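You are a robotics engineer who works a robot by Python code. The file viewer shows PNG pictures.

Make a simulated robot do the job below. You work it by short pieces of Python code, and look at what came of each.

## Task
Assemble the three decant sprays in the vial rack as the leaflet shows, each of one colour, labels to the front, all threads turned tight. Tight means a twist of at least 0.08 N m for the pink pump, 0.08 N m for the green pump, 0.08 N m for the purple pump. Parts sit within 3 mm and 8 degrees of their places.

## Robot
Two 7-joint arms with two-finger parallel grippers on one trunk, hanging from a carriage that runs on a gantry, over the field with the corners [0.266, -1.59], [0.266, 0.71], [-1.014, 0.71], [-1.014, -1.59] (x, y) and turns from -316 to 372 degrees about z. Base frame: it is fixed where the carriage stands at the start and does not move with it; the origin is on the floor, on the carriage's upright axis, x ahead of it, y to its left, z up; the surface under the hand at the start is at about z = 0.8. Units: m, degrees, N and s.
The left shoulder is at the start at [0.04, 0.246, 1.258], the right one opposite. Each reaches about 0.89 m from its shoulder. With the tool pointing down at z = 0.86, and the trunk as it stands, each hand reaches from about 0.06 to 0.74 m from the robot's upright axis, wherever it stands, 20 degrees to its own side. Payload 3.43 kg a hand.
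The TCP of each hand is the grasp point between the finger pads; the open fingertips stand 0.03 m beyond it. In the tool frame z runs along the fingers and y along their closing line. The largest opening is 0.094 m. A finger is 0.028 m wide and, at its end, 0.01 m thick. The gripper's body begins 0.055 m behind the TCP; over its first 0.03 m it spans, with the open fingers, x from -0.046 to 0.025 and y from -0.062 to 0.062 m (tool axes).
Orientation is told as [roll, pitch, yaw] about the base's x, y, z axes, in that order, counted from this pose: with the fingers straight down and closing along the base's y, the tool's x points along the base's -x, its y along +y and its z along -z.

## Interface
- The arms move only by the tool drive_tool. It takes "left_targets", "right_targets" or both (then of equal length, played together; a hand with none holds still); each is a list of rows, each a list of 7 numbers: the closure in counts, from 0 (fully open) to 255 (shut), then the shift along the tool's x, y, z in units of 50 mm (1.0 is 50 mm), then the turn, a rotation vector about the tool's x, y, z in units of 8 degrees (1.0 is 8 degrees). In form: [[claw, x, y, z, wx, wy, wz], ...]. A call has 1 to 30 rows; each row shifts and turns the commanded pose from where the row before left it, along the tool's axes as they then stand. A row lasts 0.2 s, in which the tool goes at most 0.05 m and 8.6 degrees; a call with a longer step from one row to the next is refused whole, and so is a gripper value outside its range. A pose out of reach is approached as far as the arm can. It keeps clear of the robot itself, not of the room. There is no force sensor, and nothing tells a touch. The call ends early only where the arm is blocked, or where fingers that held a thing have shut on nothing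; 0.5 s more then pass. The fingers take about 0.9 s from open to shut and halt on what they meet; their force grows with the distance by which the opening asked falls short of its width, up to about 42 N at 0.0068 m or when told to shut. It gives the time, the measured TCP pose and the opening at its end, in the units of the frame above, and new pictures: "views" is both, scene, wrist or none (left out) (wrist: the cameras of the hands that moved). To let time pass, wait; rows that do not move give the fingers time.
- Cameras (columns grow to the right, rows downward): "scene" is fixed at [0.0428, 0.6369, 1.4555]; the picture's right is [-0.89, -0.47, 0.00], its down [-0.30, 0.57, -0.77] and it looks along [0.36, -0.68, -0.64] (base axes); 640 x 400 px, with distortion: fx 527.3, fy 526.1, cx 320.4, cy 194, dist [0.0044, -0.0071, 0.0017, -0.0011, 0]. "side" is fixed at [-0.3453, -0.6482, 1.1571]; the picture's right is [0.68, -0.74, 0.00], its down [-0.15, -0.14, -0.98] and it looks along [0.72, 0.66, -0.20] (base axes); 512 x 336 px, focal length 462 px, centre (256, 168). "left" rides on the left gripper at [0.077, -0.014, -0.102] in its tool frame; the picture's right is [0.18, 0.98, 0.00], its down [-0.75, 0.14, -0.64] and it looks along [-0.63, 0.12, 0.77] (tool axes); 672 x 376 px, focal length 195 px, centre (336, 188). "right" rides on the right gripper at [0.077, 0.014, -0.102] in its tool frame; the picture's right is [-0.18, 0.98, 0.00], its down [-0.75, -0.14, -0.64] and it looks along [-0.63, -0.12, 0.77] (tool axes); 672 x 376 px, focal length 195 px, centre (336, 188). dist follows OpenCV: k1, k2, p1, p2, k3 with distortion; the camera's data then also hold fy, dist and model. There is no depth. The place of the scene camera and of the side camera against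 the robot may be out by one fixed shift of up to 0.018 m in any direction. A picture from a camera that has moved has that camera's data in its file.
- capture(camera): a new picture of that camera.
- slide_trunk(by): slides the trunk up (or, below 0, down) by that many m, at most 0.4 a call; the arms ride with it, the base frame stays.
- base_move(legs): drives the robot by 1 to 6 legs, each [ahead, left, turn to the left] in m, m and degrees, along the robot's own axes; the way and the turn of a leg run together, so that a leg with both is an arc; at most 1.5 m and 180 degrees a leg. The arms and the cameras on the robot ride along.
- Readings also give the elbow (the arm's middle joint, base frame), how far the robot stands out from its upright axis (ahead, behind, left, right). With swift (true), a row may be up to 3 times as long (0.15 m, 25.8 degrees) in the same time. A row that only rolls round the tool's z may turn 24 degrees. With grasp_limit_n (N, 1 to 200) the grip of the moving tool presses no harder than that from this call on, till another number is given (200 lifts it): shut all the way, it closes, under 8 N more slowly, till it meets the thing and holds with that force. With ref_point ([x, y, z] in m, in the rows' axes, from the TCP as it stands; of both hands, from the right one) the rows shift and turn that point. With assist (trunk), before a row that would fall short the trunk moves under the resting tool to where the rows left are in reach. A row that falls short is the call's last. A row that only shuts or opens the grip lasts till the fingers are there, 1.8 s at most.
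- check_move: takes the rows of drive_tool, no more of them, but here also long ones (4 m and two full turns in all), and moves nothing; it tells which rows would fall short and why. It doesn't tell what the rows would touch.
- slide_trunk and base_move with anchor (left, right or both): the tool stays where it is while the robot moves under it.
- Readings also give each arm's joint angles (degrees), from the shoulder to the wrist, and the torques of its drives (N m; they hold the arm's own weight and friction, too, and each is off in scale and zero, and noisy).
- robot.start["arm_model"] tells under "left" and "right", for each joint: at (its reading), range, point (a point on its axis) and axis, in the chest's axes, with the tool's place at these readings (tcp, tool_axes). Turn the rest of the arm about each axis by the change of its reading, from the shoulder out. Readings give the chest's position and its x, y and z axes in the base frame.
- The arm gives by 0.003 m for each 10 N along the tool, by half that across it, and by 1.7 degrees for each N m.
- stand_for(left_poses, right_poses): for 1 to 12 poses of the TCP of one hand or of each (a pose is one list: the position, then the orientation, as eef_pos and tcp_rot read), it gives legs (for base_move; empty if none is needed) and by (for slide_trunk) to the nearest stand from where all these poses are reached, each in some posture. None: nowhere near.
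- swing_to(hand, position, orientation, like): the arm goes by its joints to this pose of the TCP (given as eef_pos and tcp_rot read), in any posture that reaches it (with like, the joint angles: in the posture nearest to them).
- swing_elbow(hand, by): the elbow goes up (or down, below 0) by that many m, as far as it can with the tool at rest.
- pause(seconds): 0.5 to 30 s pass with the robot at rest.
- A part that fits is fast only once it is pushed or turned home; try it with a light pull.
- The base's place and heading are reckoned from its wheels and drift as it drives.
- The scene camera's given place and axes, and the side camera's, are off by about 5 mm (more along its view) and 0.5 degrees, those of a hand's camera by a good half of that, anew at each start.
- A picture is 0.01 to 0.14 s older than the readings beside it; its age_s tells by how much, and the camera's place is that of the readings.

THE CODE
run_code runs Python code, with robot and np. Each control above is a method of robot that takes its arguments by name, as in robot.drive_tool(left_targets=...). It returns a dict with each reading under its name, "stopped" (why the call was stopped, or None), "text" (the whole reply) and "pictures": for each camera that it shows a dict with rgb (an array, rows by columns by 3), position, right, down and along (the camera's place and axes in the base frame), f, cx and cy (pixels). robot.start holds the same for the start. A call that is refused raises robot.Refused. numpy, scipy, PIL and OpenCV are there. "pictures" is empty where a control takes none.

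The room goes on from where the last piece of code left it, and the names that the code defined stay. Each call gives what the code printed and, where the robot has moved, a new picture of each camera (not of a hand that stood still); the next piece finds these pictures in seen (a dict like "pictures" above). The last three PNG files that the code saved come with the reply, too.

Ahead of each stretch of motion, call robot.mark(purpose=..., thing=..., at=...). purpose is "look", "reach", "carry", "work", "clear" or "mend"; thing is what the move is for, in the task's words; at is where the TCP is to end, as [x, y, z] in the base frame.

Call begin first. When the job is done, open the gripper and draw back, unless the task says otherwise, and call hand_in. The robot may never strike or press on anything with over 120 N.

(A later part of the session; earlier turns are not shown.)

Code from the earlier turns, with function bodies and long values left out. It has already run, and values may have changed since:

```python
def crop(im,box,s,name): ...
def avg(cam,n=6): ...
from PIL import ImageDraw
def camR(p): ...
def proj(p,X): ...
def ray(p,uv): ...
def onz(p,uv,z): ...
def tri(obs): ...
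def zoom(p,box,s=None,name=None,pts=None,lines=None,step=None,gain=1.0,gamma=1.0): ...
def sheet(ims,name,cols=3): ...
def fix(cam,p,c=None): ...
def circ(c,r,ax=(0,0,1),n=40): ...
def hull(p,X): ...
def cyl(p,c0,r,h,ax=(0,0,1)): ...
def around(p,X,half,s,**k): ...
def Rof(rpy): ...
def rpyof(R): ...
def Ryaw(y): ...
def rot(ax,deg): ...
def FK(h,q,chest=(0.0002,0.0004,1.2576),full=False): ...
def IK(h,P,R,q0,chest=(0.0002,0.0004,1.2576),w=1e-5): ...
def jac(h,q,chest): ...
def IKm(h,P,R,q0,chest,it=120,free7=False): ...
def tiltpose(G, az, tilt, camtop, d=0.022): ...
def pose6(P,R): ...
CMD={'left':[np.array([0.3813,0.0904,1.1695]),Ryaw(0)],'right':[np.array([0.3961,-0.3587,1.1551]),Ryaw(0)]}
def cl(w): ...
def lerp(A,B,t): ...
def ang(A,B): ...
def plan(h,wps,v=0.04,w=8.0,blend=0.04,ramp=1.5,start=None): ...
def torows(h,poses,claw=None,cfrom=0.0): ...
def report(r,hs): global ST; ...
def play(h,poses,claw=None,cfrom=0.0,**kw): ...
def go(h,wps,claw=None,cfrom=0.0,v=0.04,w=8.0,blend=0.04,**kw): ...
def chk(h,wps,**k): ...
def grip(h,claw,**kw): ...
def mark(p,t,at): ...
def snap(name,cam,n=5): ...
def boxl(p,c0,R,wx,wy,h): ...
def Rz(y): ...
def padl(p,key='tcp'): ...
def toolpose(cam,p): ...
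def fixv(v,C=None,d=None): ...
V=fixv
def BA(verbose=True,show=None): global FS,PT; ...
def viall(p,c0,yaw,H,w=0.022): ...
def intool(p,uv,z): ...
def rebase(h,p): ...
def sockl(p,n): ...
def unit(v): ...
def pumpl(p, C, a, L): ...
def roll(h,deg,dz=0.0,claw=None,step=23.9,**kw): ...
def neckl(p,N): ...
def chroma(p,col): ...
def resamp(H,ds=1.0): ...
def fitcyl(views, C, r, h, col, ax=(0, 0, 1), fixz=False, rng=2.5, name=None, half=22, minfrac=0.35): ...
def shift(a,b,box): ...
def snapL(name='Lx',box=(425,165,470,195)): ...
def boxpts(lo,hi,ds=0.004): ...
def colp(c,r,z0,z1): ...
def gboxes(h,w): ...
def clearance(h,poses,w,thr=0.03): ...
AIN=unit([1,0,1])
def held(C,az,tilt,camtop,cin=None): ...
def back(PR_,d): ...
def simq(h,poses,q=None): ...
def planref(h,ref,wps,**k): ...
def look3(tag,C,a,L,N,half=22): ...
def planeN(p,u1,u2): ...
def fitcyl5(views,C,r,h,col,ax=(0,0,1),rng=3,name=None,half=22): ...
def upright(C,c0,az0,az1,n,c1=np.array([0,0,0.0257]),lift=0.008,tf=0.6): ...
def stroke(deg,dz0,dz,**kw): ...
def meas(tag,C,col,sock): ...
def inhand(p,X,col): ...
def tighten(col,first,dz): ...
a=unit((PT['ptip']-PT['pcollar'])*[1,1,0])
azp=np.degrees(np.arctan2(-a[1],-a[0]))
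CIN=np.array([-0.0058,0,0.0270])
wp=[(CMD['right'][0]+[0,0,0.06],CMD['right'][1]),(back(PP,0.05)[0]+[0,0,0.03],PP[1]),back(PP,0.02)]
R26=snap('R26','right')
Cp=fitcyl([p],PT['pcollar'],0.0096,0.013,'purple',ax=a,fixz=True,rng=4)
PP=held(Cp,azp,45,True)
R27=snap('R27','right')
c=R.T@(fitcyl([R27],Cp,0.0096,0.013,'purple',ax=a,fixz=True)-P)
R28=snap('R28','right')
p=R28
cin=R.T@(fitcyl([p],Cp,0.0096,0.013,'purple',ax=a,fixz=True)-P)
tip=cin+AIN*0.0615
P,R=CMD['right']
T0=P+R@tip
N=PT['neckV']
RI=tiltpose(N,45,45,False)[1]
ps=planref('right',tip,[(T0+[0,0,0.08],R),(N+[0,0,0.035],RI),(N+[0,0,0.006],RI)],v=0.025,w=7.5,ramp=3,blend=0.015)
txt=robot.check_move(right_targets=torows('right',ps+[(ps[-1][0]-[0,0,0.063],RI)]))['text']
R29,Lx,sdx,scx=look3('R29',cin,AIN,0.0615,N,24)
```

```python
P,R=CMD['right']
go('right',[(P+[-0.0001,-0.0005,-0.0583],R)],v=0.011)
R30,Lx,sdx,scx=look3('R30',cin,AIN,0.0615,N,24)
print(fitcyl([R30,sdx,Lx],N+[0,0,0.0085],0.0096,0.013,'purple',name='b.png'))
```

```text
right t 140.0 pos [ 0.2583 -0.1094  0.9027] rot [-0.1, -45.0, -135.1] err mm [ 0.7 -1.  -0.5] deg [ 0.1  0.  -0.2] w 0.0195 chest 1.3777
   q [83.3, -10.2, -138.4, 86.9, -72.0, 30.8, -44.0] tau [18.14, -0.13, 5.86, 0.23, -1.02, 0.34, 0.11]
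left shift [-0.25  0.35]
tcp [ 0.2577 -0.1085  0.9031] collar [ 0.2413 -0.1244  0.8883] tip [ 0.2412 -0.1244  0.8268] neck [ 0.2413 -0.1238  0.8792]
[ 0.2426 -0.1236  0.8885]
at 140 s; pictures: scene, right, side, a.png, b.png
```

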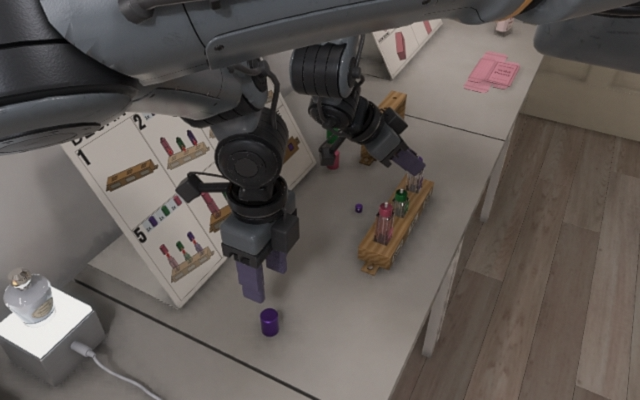

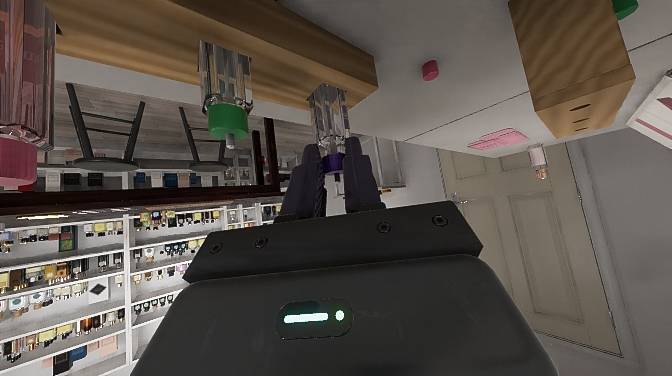

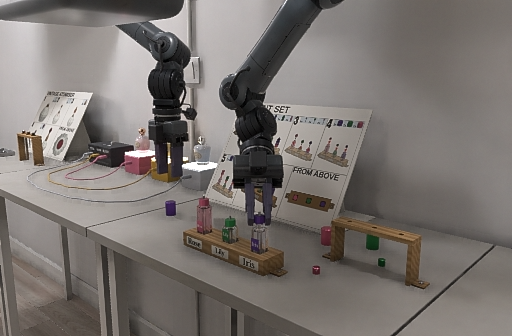

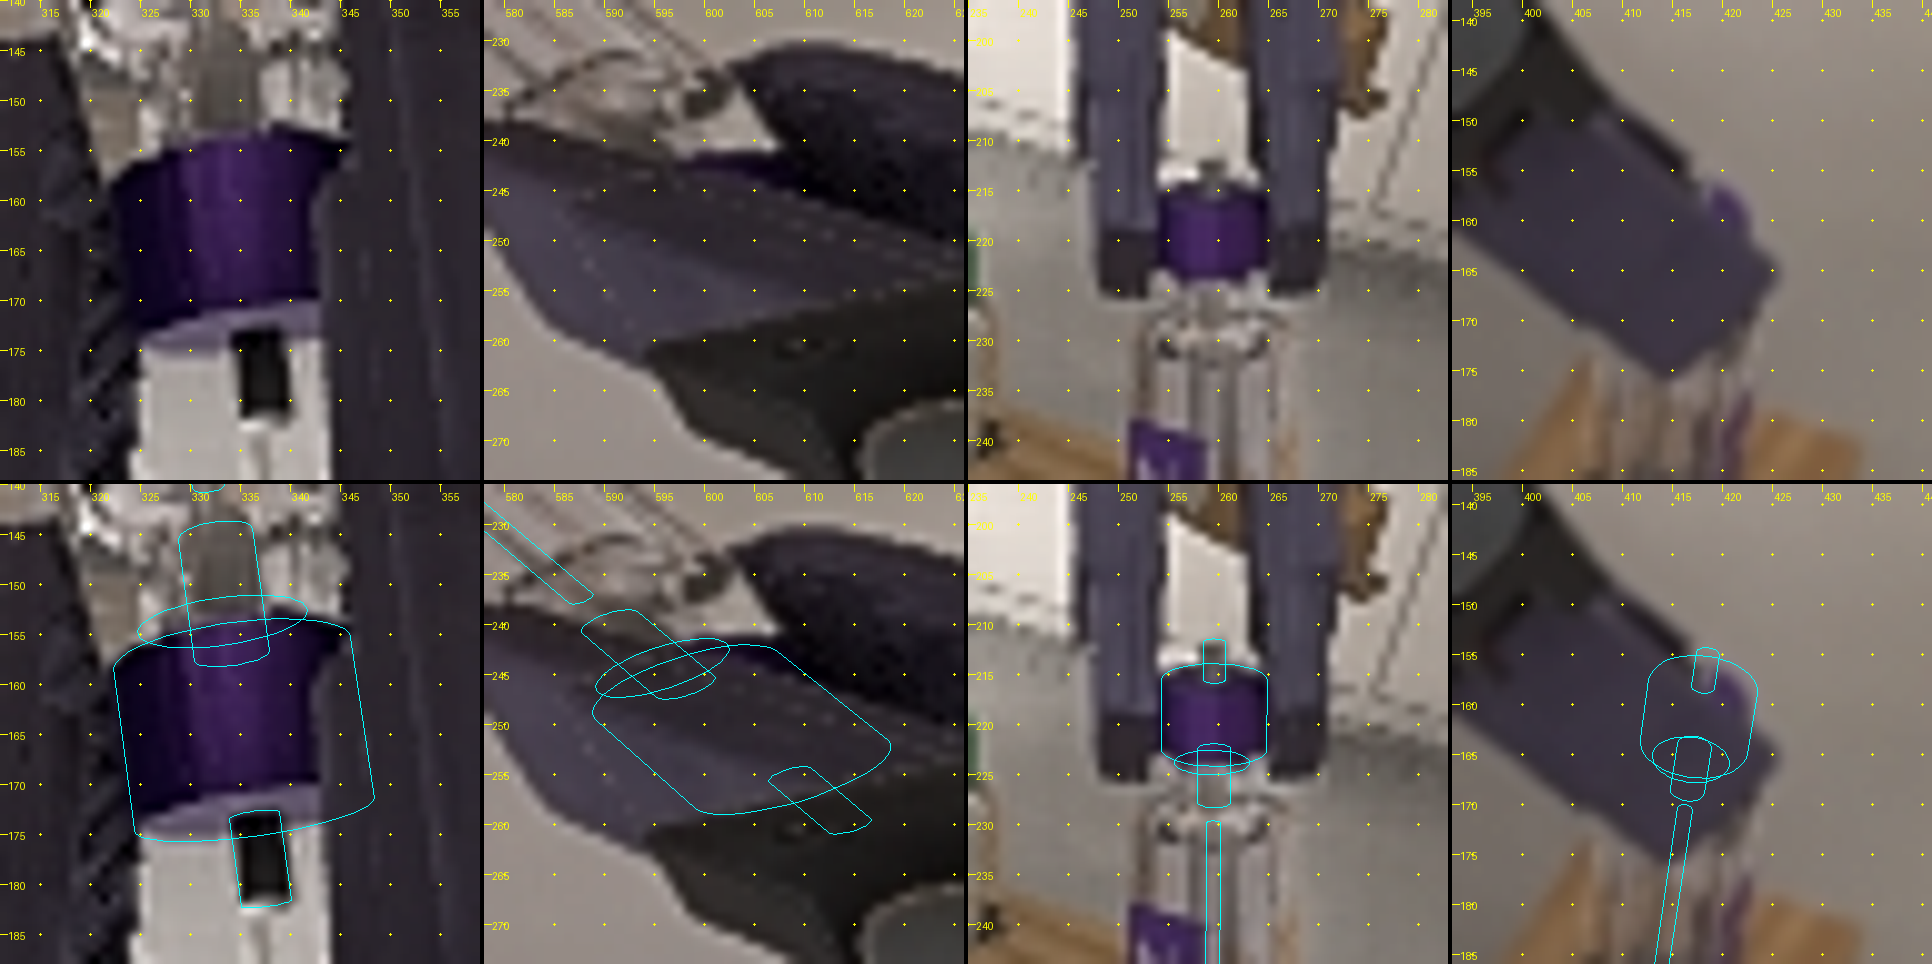

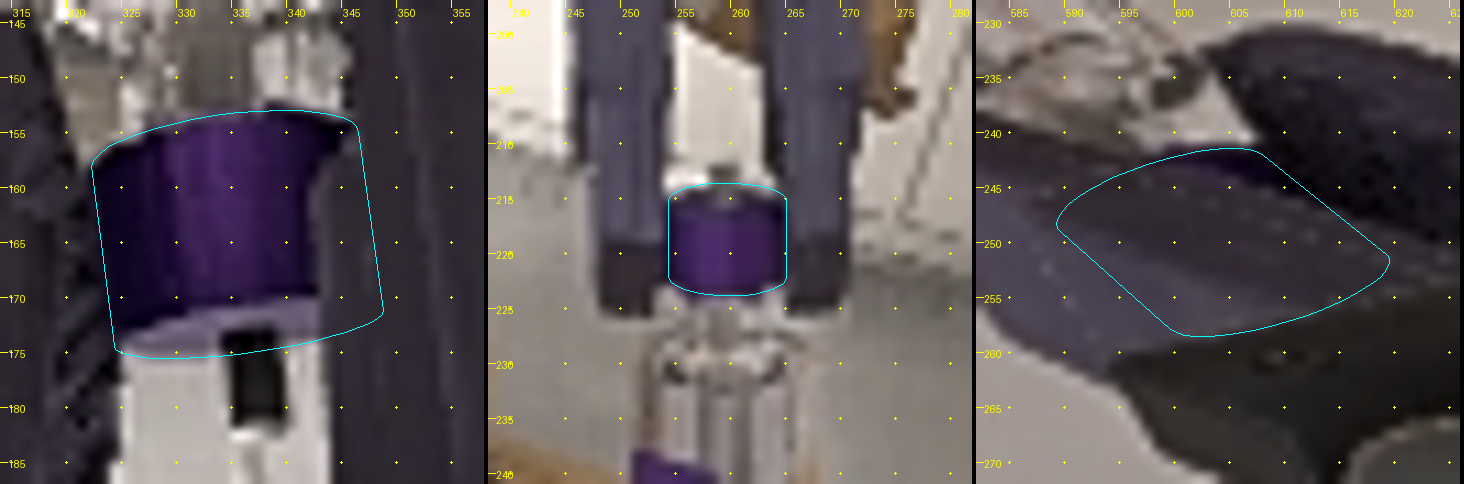

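```python
P,R=CMD['right']
play('right',[(P+[-0.0005,-0.0002,-0.001],R),(P+[-0.0005,-0.0002,-0.0026],R),(P+[-0.0005,-0.0002,-0.0036],R)])
grip('right',cl(0.034))
R31=snap('R31','right');Lx=snapL();sdx=snap('sdx','side');scx=snap('scx','scene');print(R31['tcp'][0])
C,a=fitcyl5([R31,sdx],N+[0,0,0.004],0.0096,0.013,'purple',name='a.png',rng=4);print(C,a,np.degrees(np.arccos(a[2])),np.degrees(np.arctan2(a[1],a[0])))
```

```text
right t 140.7 pos [ 0.2575 -0.108   0.9014] rot [-0.1, -45.4, -135.1] err mm [0.4 0.6 1.8] deg [-0.2  0.3 -0.2] w 0.0195 chest 1.3779
   q [82.9, -10.4, -138.8, 86.2, -72.1, 31.1, -44.3] tau [16.62, -0.87, 4.76, -0.53, -0.23, -0.38, 0.02]
right t 141.7 pos [ 0.258  -0.1081  0.9004] rot [0.2, -45.0, -135.3] err mm [0.9 0.5 0.8] deg [-0.1 -0.1 -0.2] w 0.0347 chest 1.3777
   q [82.8, -10.3, -138.8, 86.4, -71.8, 30.5, -44.0] tau [18.91, -0.25, 5.8, 0.4, -0.99, 0.37, 0.1]
left shift [-0.34  0.37]
[ 0.2578 -0.1079  0.9001]
[ 0.2402 -0.125   0.8855] [0.1448 0.166  0.9754] 12.72656792212257 48.89825960593016
at 142 s; pictures: scene, right, side, a.png
```

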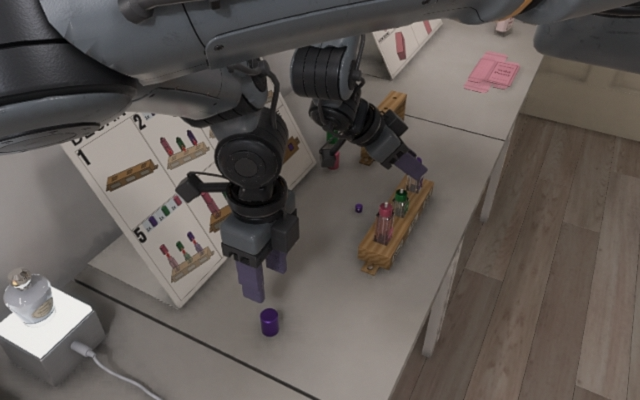

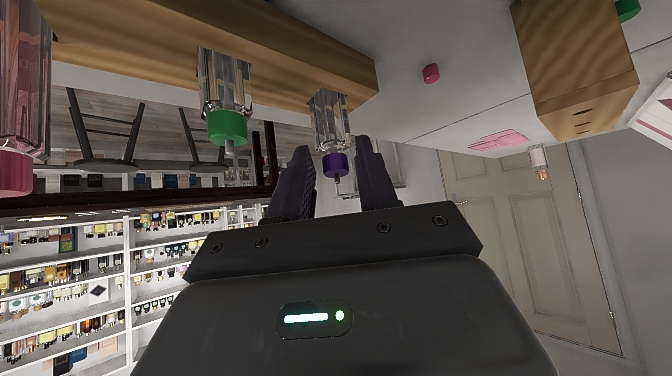

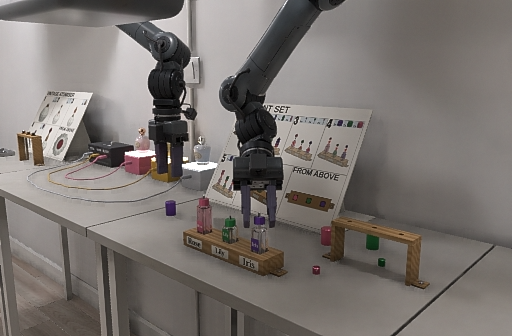

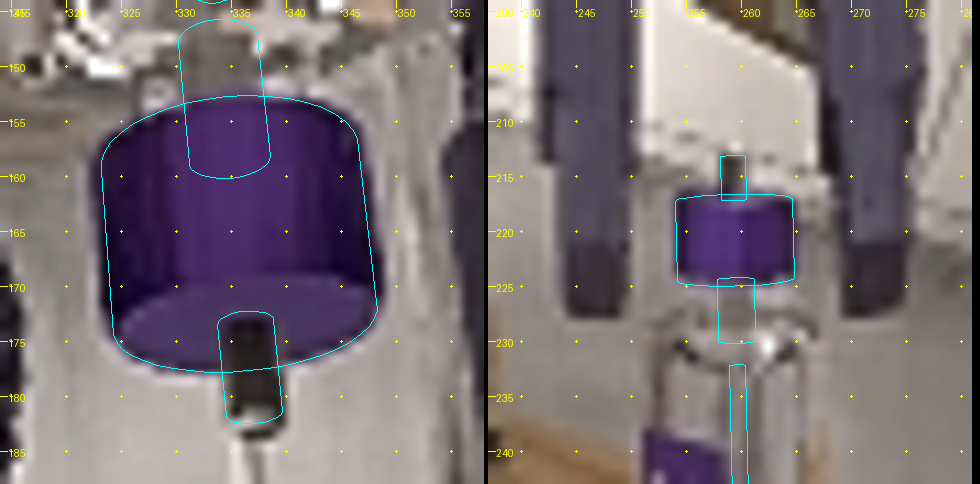

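```python
CMD['right'][0]=R31['tcp'][0]+[0.0003,0,-0.0003]
C=np.array([0.2416,-0.1235,0.8850])
P,R=CMD['right'];c0=R.T@(C-P);print(c0)
ps=upright(C,c0,45,140,18,c1=np.array([0,0,0.0245]))
print(max(ang(a_[1],b_[1]) for a_,b_ in zip([CMD['right']]+ps,ps)));clearance('right',ps,0.034);simq('right',ps)
txt=robot.check_move(right_targets=torows('right',ps))['text'];print(txt)
assert 'every row' in txt
mark('reach','purple pump',ps[-1][0])
play('right',ps)
R32=snap('R32','right');Lx=snapL();sdx=snap('sdx','side');scx=snap('scx','scene');print(R32['tcp'][0])
C,a=fitcyl5([R32,scx],C,0.0096,0.013,'purple',ax=a,name='a.png');print(C,a,np.degrees(np.arccos(a[2])),np.degrees(np.arctan2(a[1],a[0])))
zoom(R32,(295,110,375,190),10,'b.png',gain=1.4,lines=sockl(R32,'purple'))
```

```text
[-0.0056 -0.0007  0.0265]
7.744565217391321
18 rows; clearance mm {'greenv': (23.3, 'fing-', 0), 'purplev': (7.2, 'tip-', 0)}
q [  78.   25. -124.  125.  -62.  -31. -134.] margins [10, 11, 13, 14, 15, 16, 16, 17, 17, 18, 17, 17, 18, 18, 18, 18, 18, 19]
every row is in reach
right t 145.7 pos [ 0.2402 -0.1248  0.908 ] rot [0.1, -0.1, -40.0] err mm [-1.4 -1.3 -1.5] deg [ 0.  -0.1  0. ] w 0.0347 chest 1.3787
   q [80.7, 22.7, -127.5, 125.4, -59.2, -30.0, -132.8] tau [16.37, 0.06, 6.38, 3.23, 0.08, 0.03, 0.03]
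left shift [-0.25  0.49]
[ 0.2404 -0.1239  0.9079]
[ 0.2423 -0.1242  0.8831] [0.1397 0.1402 0.9802] 11.414888437816131 45.10997986913529
at 146 s; pictures: scene, right, side, a.png, b.png
```

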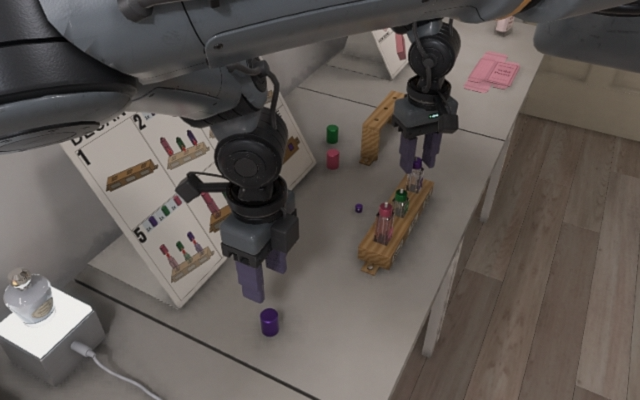

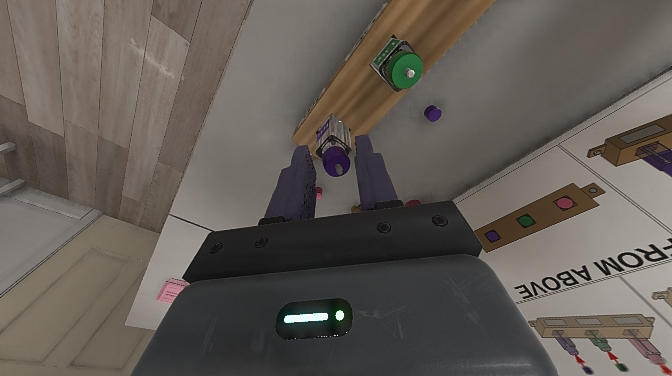

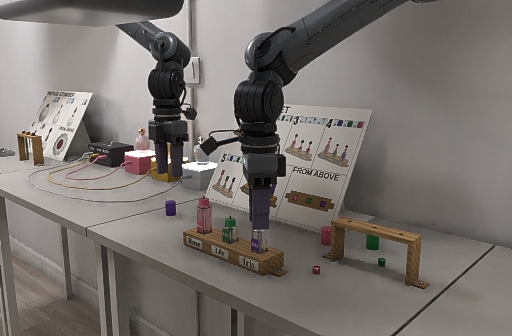

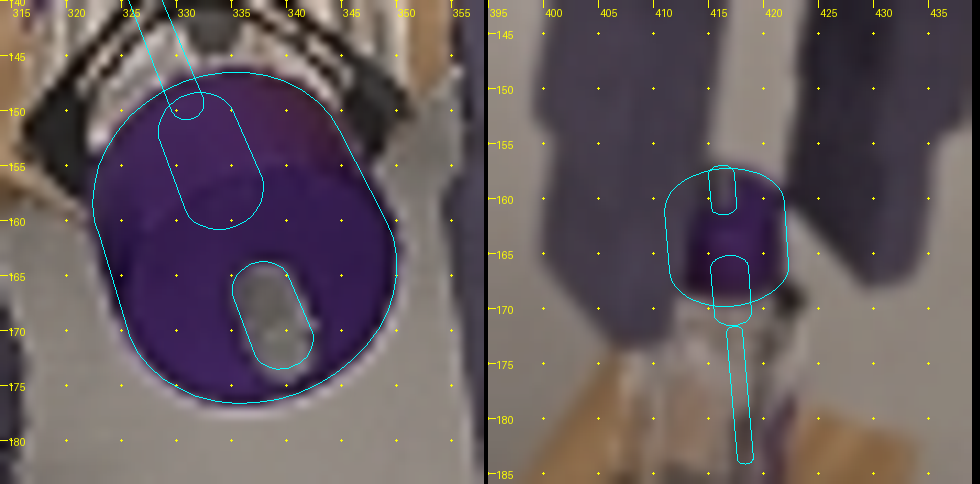

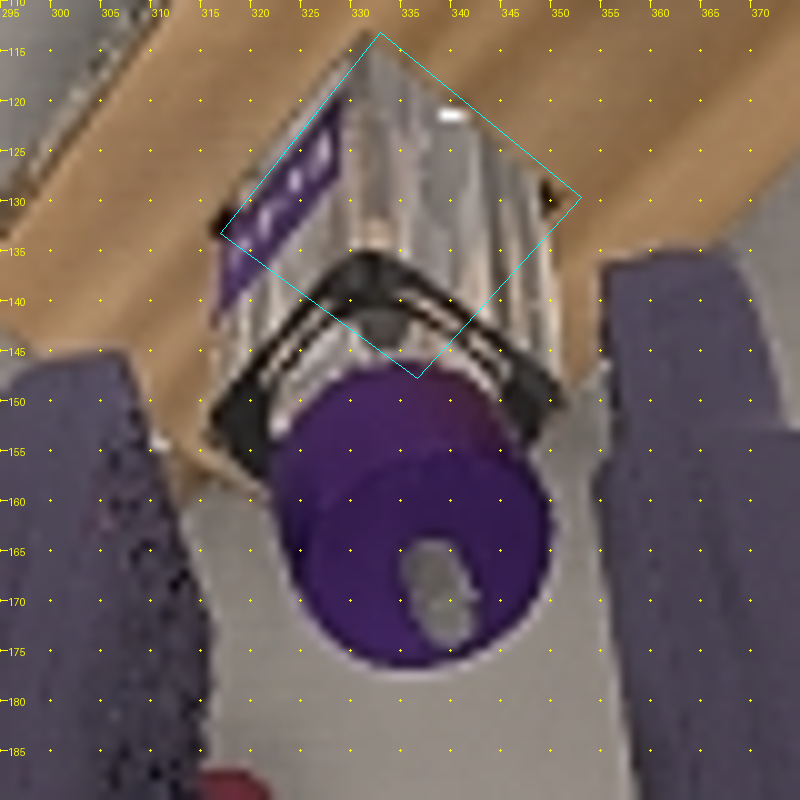

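```python
CMD['right'][0]=np.array([0.2409,-0.1235,0.908])
grip('right',255,grasp_limit_n=14)
R33,X=meas('R33',(0.2411,-0.1236,0.8825),'purple','purple')
C,a=fitcyl5([R33,V('scx')],X,0.0096,0.013,'purple');print(C,a)
```

```text
right t 147.2 pos [ 0.2402 -0.1249  0.908 ] rot [0.1, -0.2, -39.9] err mm [-0.7 -1.4  0. ] deg [-0.1 -0.2  0.1] w 0.02 chest 1.3787
   q [80.7, 22.7, -127.5, 125.4, -59.2, -30.0, -132.8] tau [15.59, 0.36, 6.23, 3.51, 0.04, -0.1, 0.03]
left shift [-0.27  0.42]
collar [ 0.2409 -0.1243  0.8815] tcp [ 0.2403 -0.124   0.9079] in tool [-0.0006  0.0001  0.0264]
[ 0.2411 -0.1245  0.8809] [-0.0066  0.0225  0.9997]
at 147 s; pictures: scene, right, side, a.png, b.png
```

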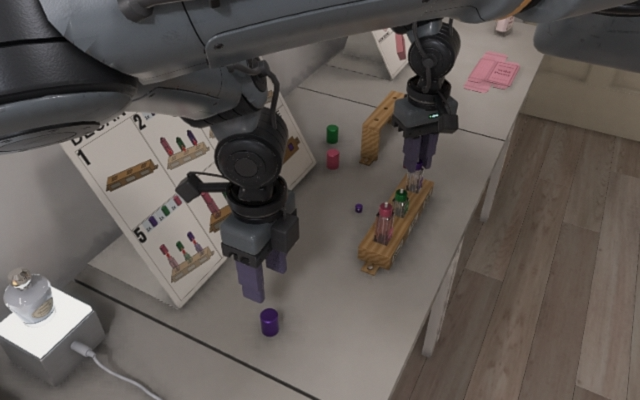

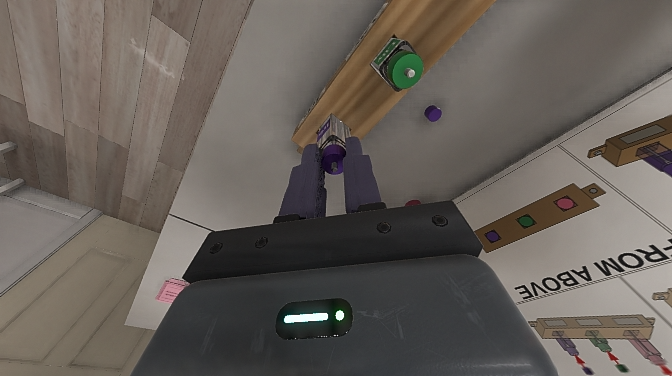

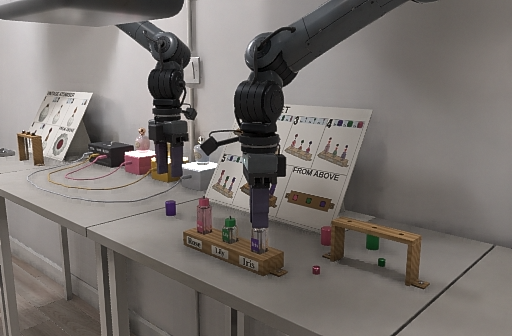

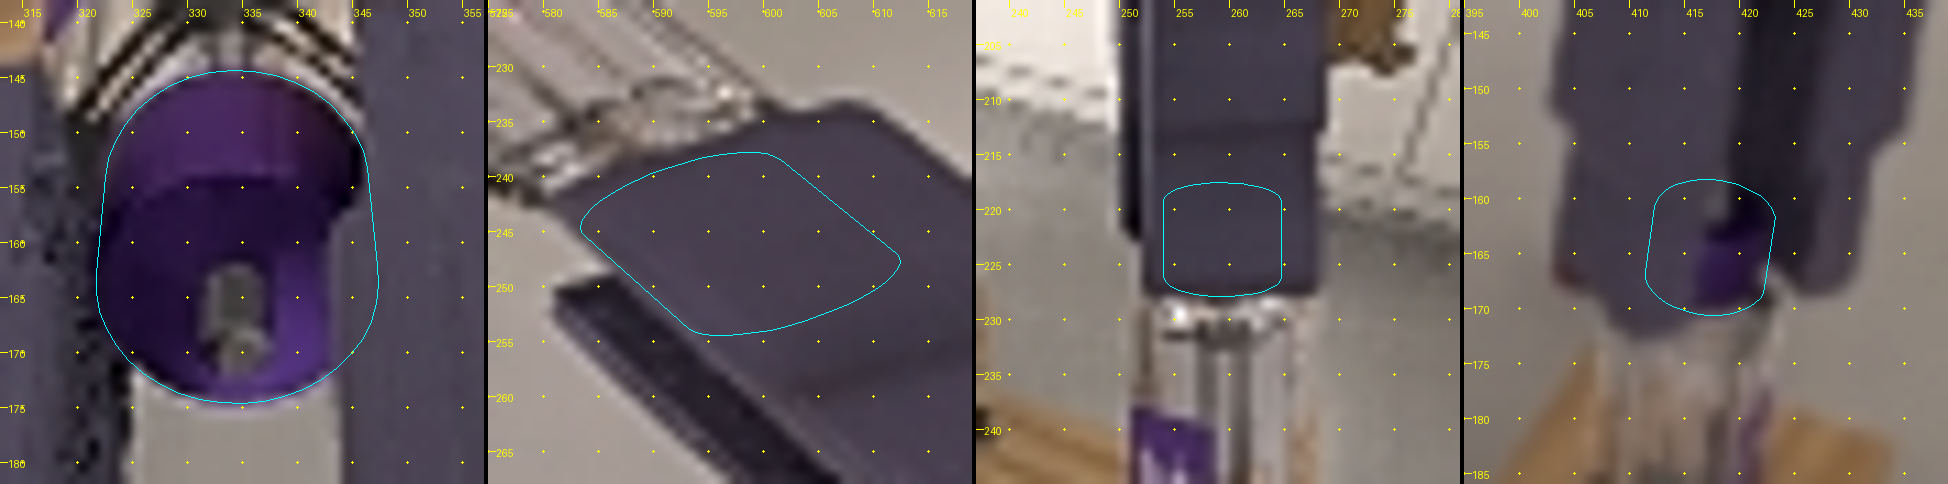

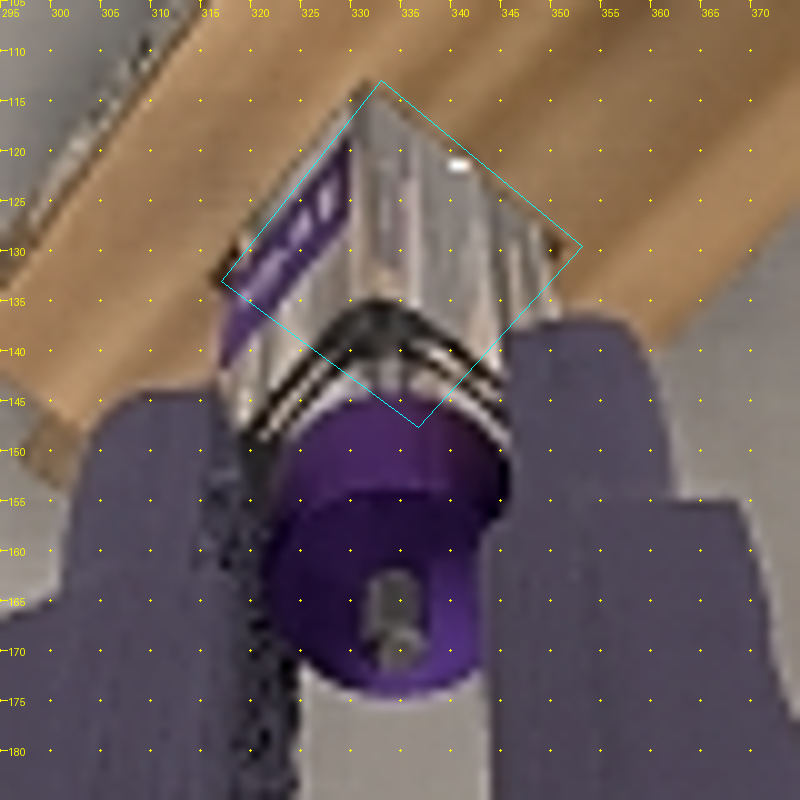

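```python
mark('work','purple pump',(0.2411,-0.1237,0.9025))
stroke(290,-0.0015,-0.0016)
grip('right',cl(0.030))
R34,X=meas('R34',(0.2411,-0.1236,0.880),'purple','purple')
assert X[2]<0.8812
roll('right',-318,0)
grip('right',255,grasp_limit_n=20)
stroke(318,0,-0.0022)
R35,X=meas('R35',(0.2411,-0.1236,0.8785),'purple','purple')
```

```text
right t 150.5 pos [ 0.2405 -0.1235  0.9066] rot [-0.2, 0.0, 30.2] err mm [-0.4  0.   1.7] deg [-0.2 -0.1  0.2] w 0.0199 chest 1.3779
   q [67.7, 29.8, -112.4, 124.1, -72.2, -34.7, 152.6] tau [15.51, -0.11, 7.3, 3.69, 0.18, -0.06, 0.11]
right t 151.2 pos [ 0.2406 -0.1234  0.9067] rot [-0.2, 0.0, 30.2] err mm [-0.3  0.1  1.8] deg [-0.2 -0.1  0.2] w 0.0296 chest 1.3779
   q [67.7, 29.8, -112.4, 124.1, -72.3, -34.7, 152.7] tau [14.23, 1.12, 6.77, 4.09, 0.03, -0.06, -0.01]
left shift [-0.28  0.39]
collar [ 0.2401 -0.1249  0.8798] tcp [ 0.2401 -0.1238  0.9067] in tool [ 0.0006 -0.0009  0.0269]
right t 154.5 pos [ 0.2405 -0.1236  0.9063] rot [0.1, -0.2, -11.9] err mm [-0.4 -0.1  1.4] deg [ 0.1 -0.2  0.1] w 0.0296 chest 1.3779
   q [83.3, 20.6, -131.0, 125.6, -55.7, -29.3, -160.0] tau [16.28, 0.73, 6.34, 3.55, 0.04, 0.04, 0.02]
right t 156.4 pos [ 0.2407 -0.1237  0.9064] rot [0.2, -0.2, -12.1] err mm [-0.2 -0.2  1.5] deg [ 0.2 -0.2 -0.1] w 0.0193 chest 1.3779
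   q [83.3, 20.7, -130.9, 125.6, -55.8, -29.3, -159.7] tau [15.74, 0.61, 6.19, 3.42, -0.02, -0.03, 0.05]
right t 159.9 pos [ 0.2412 -0.1243  0.9059] rot [-0.2, 0.0, 29.8] err mm [ 0.3 -0.8  3.2] deg [-0.2 -0.1 -0.2] w 0.0194 chest 1.3789
   q [67.2, 29.8, -112.2, 123.5, -72.2, -34.9, 152.4] tau [13.09, 0.33, 6.53, 4.25, 0.51, -0.02, 0.02]
left shift [-0.59  0.45]
collar [ 0.2403 -0.1236  0.8781] tcp [ 0.2401 -0.1234  0.9046] in tool [-0.     -0.0001  0.0264]
at 160 s; pictures: scene, right, side, a.png, b.png
```

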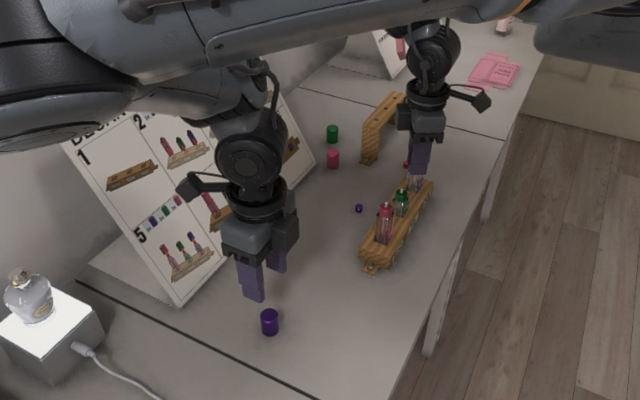

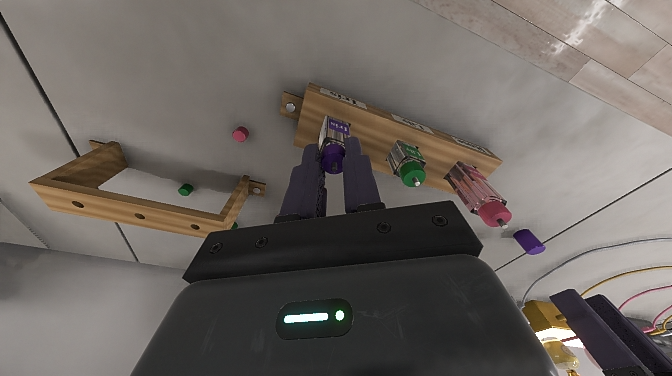

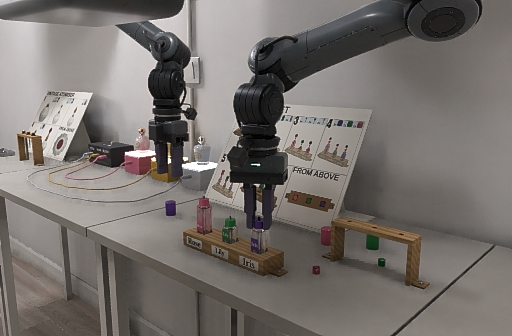

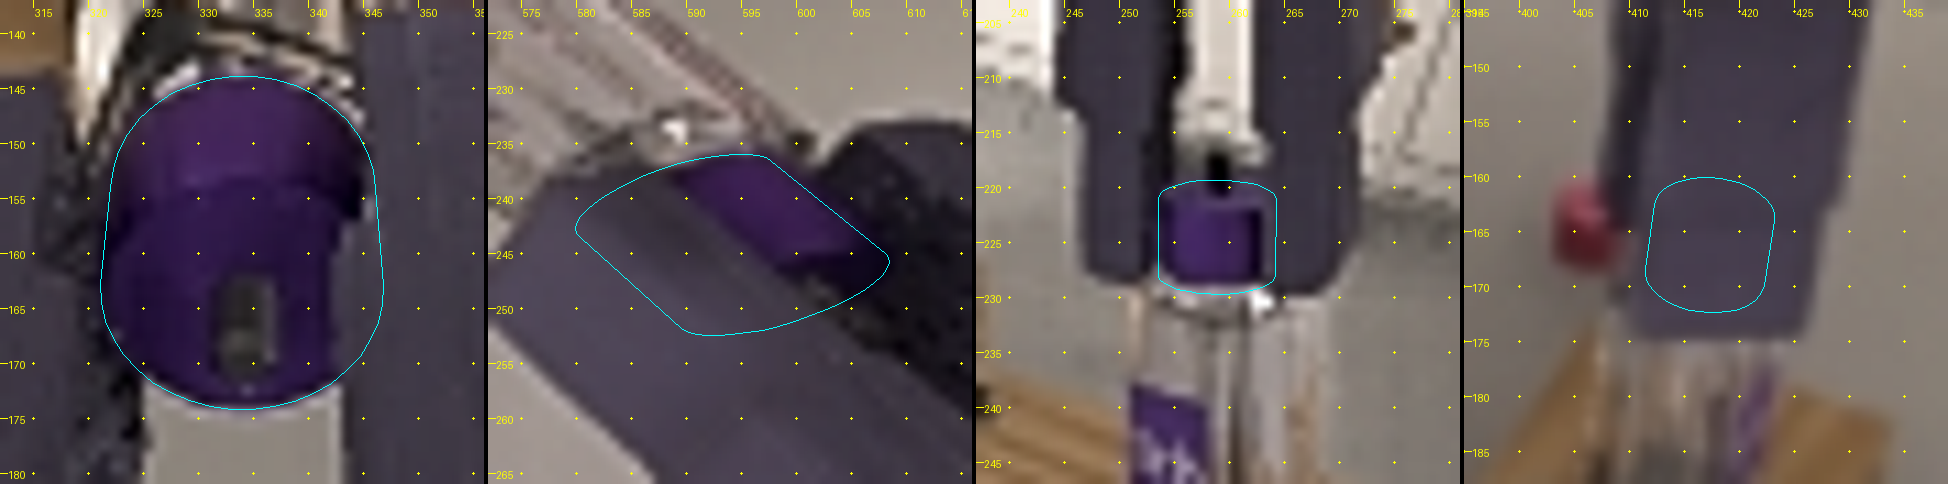

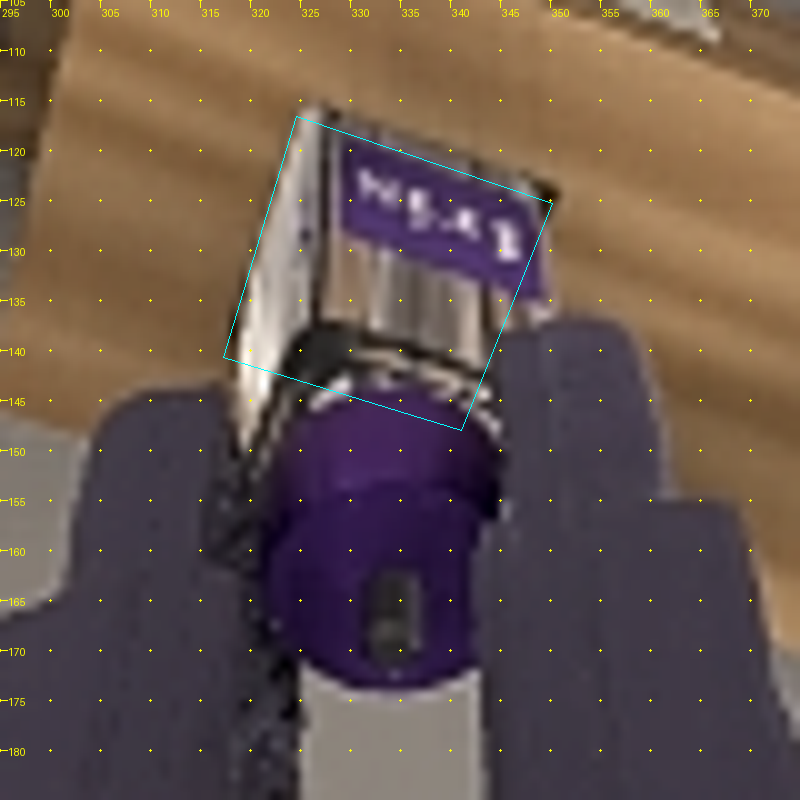

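```python
grip('right',cl(0.030))
roll('right',-260,0)
grip('right',255,grasp_limit_n=20)
print(inhand(snap('t','right',3),None,'purple'))
tighten('purple',110,-0.0007)
R36,X=meas('R36',(0.2411,-0.1236,0.8778),'purple','purple')
```

```text
right t 160.6 pos [ 0.242  -0.1231  0.9039] rot [-0.1, 0.0, 30.2] err mm [1.1 0.4 1.2] deg [-0.1 -0.1  0.2] w 0.0302 chest 1.3789
   q [67.1, 29.7, -112.3, 123.4, -72.1, -35.0, 152.0] tau [14.8, 1.21, 6.75, 4.28, 0.07, 0.04, 0.02]
right t 163.3 pos [ 0.2421 -0.1231  0.9039] rot [0.2, -0.1, -69.7] err mm [1.2 0.4 1.2] deg [-0.  -0.2  0.3] w 0.0302 chest 1.3788
   q [80.2, 22.5, -127.9, 124.7, -58.6, -30.4, -103.6] tau [15.31, 0.06, 6.4, 3.22, 0.06, 0.04, 0.08]
right t 164.9 pos [ 0.2422 -0.1234  0.9037] rot [0.1, 0.0, -70.1] err mm [1.3 0.1 1. ] deg [ 0.  -0.1 -0.1] w 0.0195 chest 1.3788
   q [80.2, 22.6, -127.9, 124.7, -58.6, -30.4, -103.4] tau [15.57, 0.27, 6.39, 3.44, 0.02, -0.06, 0.02]
[-0.0025 -0.      0.0255]
right t 166.4 pos [ 0.2426 -0.1242  0.9029] rot [0.3, 0.2, -179.8] err mm [ 1.7 -0.7  0.9] deg [-0.3 -0.2  0.2] w 0.0196 chest 1.3787
   q [69.6, 28.7, -115.2, 123.5, -69.9, -34.1, 2.7] tau [14.43, -0.47, 6.98, 3.97, 0.45, 0.14, 0.22]
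   in hand [-0.0018 -0.0001  0.0255]
left shift [-0.67  0.44]
collar [ 0.2409 -0.1238  0.878 ] tcp [ 0.2422 -0.1237  0.9028] in tool [-0.0014  0.      0.0248]
at 166 s; pictures: scene, right, side, a.png, b.png
```

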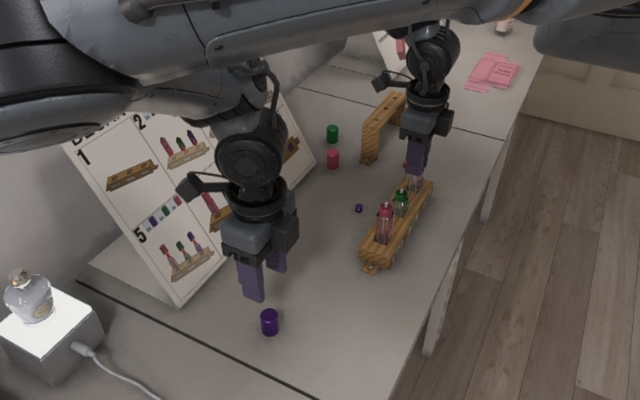

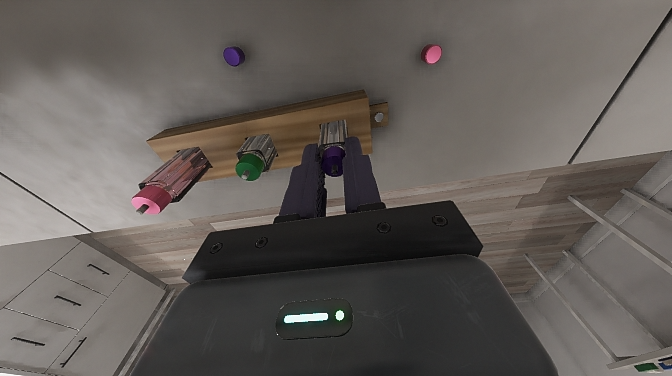

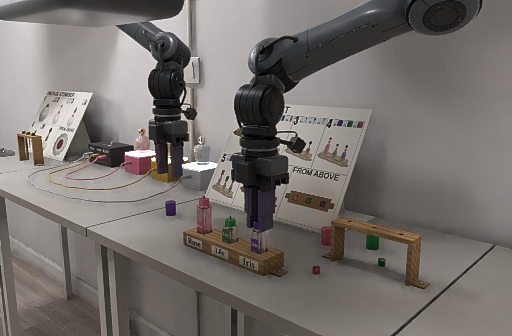

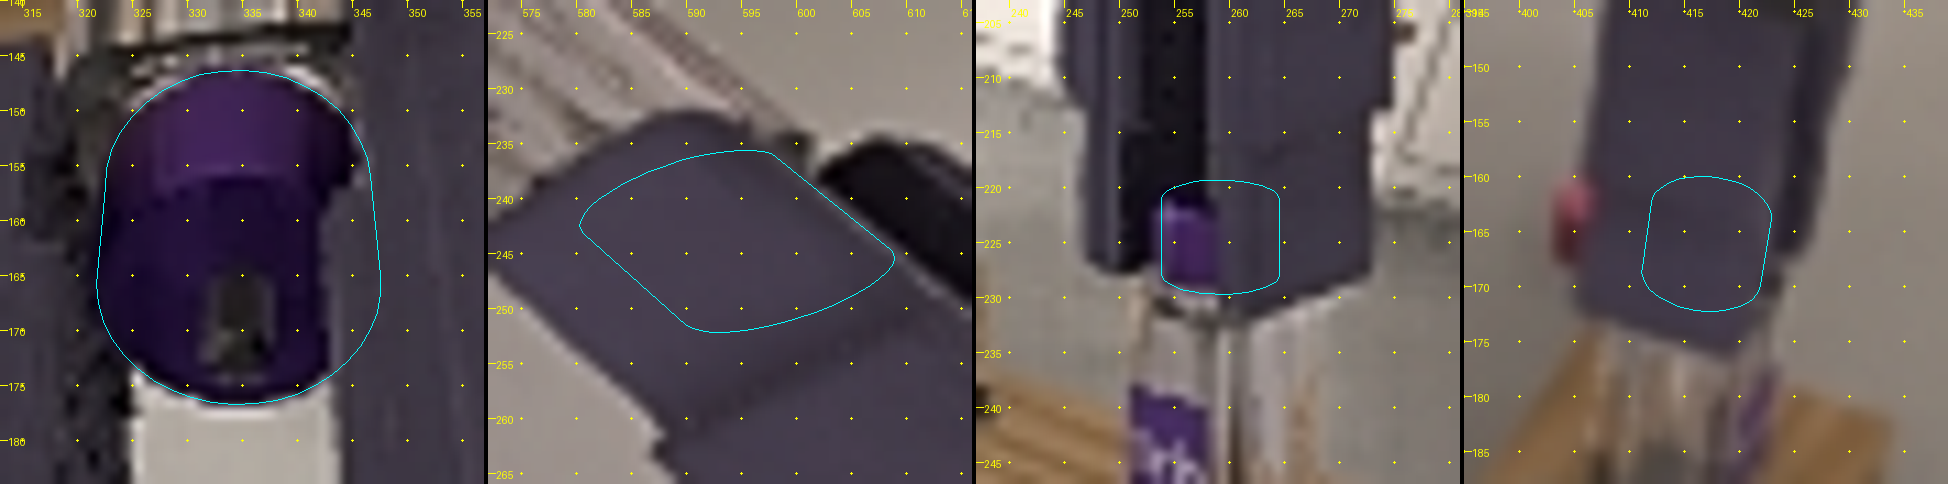

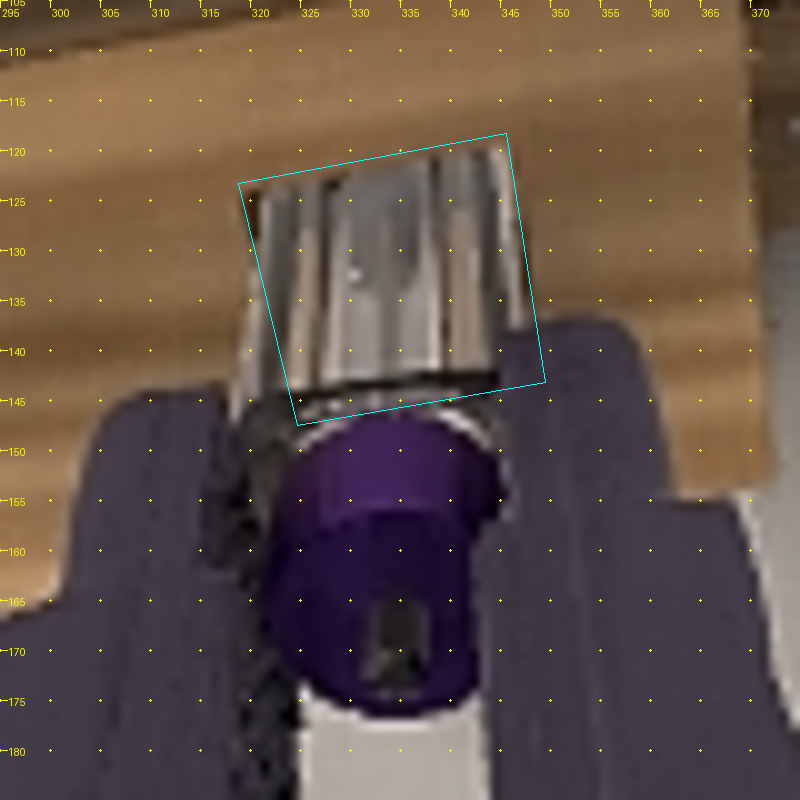

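```python
roll('right',14,0,step=7)
R37=snap('R37','right');print(inhand(R37,None,'purple'))
HR,HH=0.006,0.011
HC={'pink':np.array([0.2875,-0.218,0.8045]),'green':np.array([0.3961,-0.2869,0.8045]),'purple':np.array([0.3168,-0.0509,0.8045])}
def hmark(p,C,az): return proj(p,C+[0.0063*np.cos(np.radians(az)),0.0063*np.sin(np.radians(az)),0.002])
for col,vs,fn in(('pink',['R14','R16','L9','L10','R35','R36','R31','L13'],'a.png'),('green',['R1','R2','R3','R35','R22','L9','R8','sd'],'b.png'),('purple',['L14','R20','R32','R10','R25','R18','L11','sc'],'c.png')):
    ims=[]
    for v in vs:
        p=V(v)
        try: C=fitcyl([p],HC[col],HR,HH,col,fixz=True)
        except Exception: C=HC[col]
        print(col,v,C.round(4))
        I=around(p,C,16,15,gain=1.7,lines=[cyl(p,C-[0,0,HH/2],HR,HH)] if 0 else None)
        u0=np.round(proj(p,C)[0])-16;D=ImageDraw.Draw(I)
        for az in range(0,360,30):
            u=(hmark(p,C,az)[0]-u0)*15;D.ellipse([u[0]-1.5,u[1]-1.5,u[0]+1.5,u[1]+1.5],fill=(0,255,255));D.text((u[0]+3,u[1]),str(az),fill=(0,255,255))
        ims.append(I)
    sheet(ims,fn,4)
```

```text
right t 167.2 pos [ 0.2419 -0.1241  0.9035] rot [-0.1, 0.1, 166.0] err mm [ 1.  -0.6  1.5] deg [ 0.1 -0.1  0. ] w 0.0196 chest 1.3783
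   q [69.0, 29.4, -114.5, 123.8, -70.0, -34.3, 16.2] tau [14.69, -0.29, 7.36, 4.03, 0.41, 0.05, 0.17]
[-0.0008 -0.0001  0.0255]
pink R14 [ 0.287  -0.2168  0.8045]
pink R16 [ 0.2864 -0.2168  0.8045]
pink L9 [ 0.2874 -0.2177  0.8045]
pink L10 [ 0.2873 -0.2175  0.8045]
pink R35 [ 0.286  -0.2173  0.8045]
pink R36 [ 0.2865 -0.218   0.8045]
pink R31 [ 0.2865 -0.2197  0.8045]
pink L13 [ 0.2872 -0.2187  0.8045]
green R1 [ 0.3962 -0.2875  0.8045]
green R2 [ 0.3961 -0.288   0.8045]
green R3 [ 0.3961 -0.2871  0.8045]
green R35 [ 0.3937 -0.2854  0.8045]
green R22 [ 0.3953 -0.2841  0.8045]
green L9 [ 0.3961 -0.2863  0.8045]
green R8 [ 0.3955 -0.2847  0.8045]
green sd [ 0.394  -0.2884  0.8045]
purple L14 [ 0.3167 -0.0503  0.8045]
purple R20 [ 0.3165 -0.0505  0.8045]
purple R32 [ 0.3153 -0.0519  0.8045]
purple R10 [ 0.3155 -0.05    0.8045]
purple R25 [ 0.3159 -0.0515  0.8045]
purple R18 [ 0.3149 -0.0481  0.8045]
purple L11 [ 0.3172 -0.0497  0.8045]
purple sc [ 0.3168 -0.0494  0.8045]
at 167 s; pictures: scene, right, side, a.png, b.png, c.png
```

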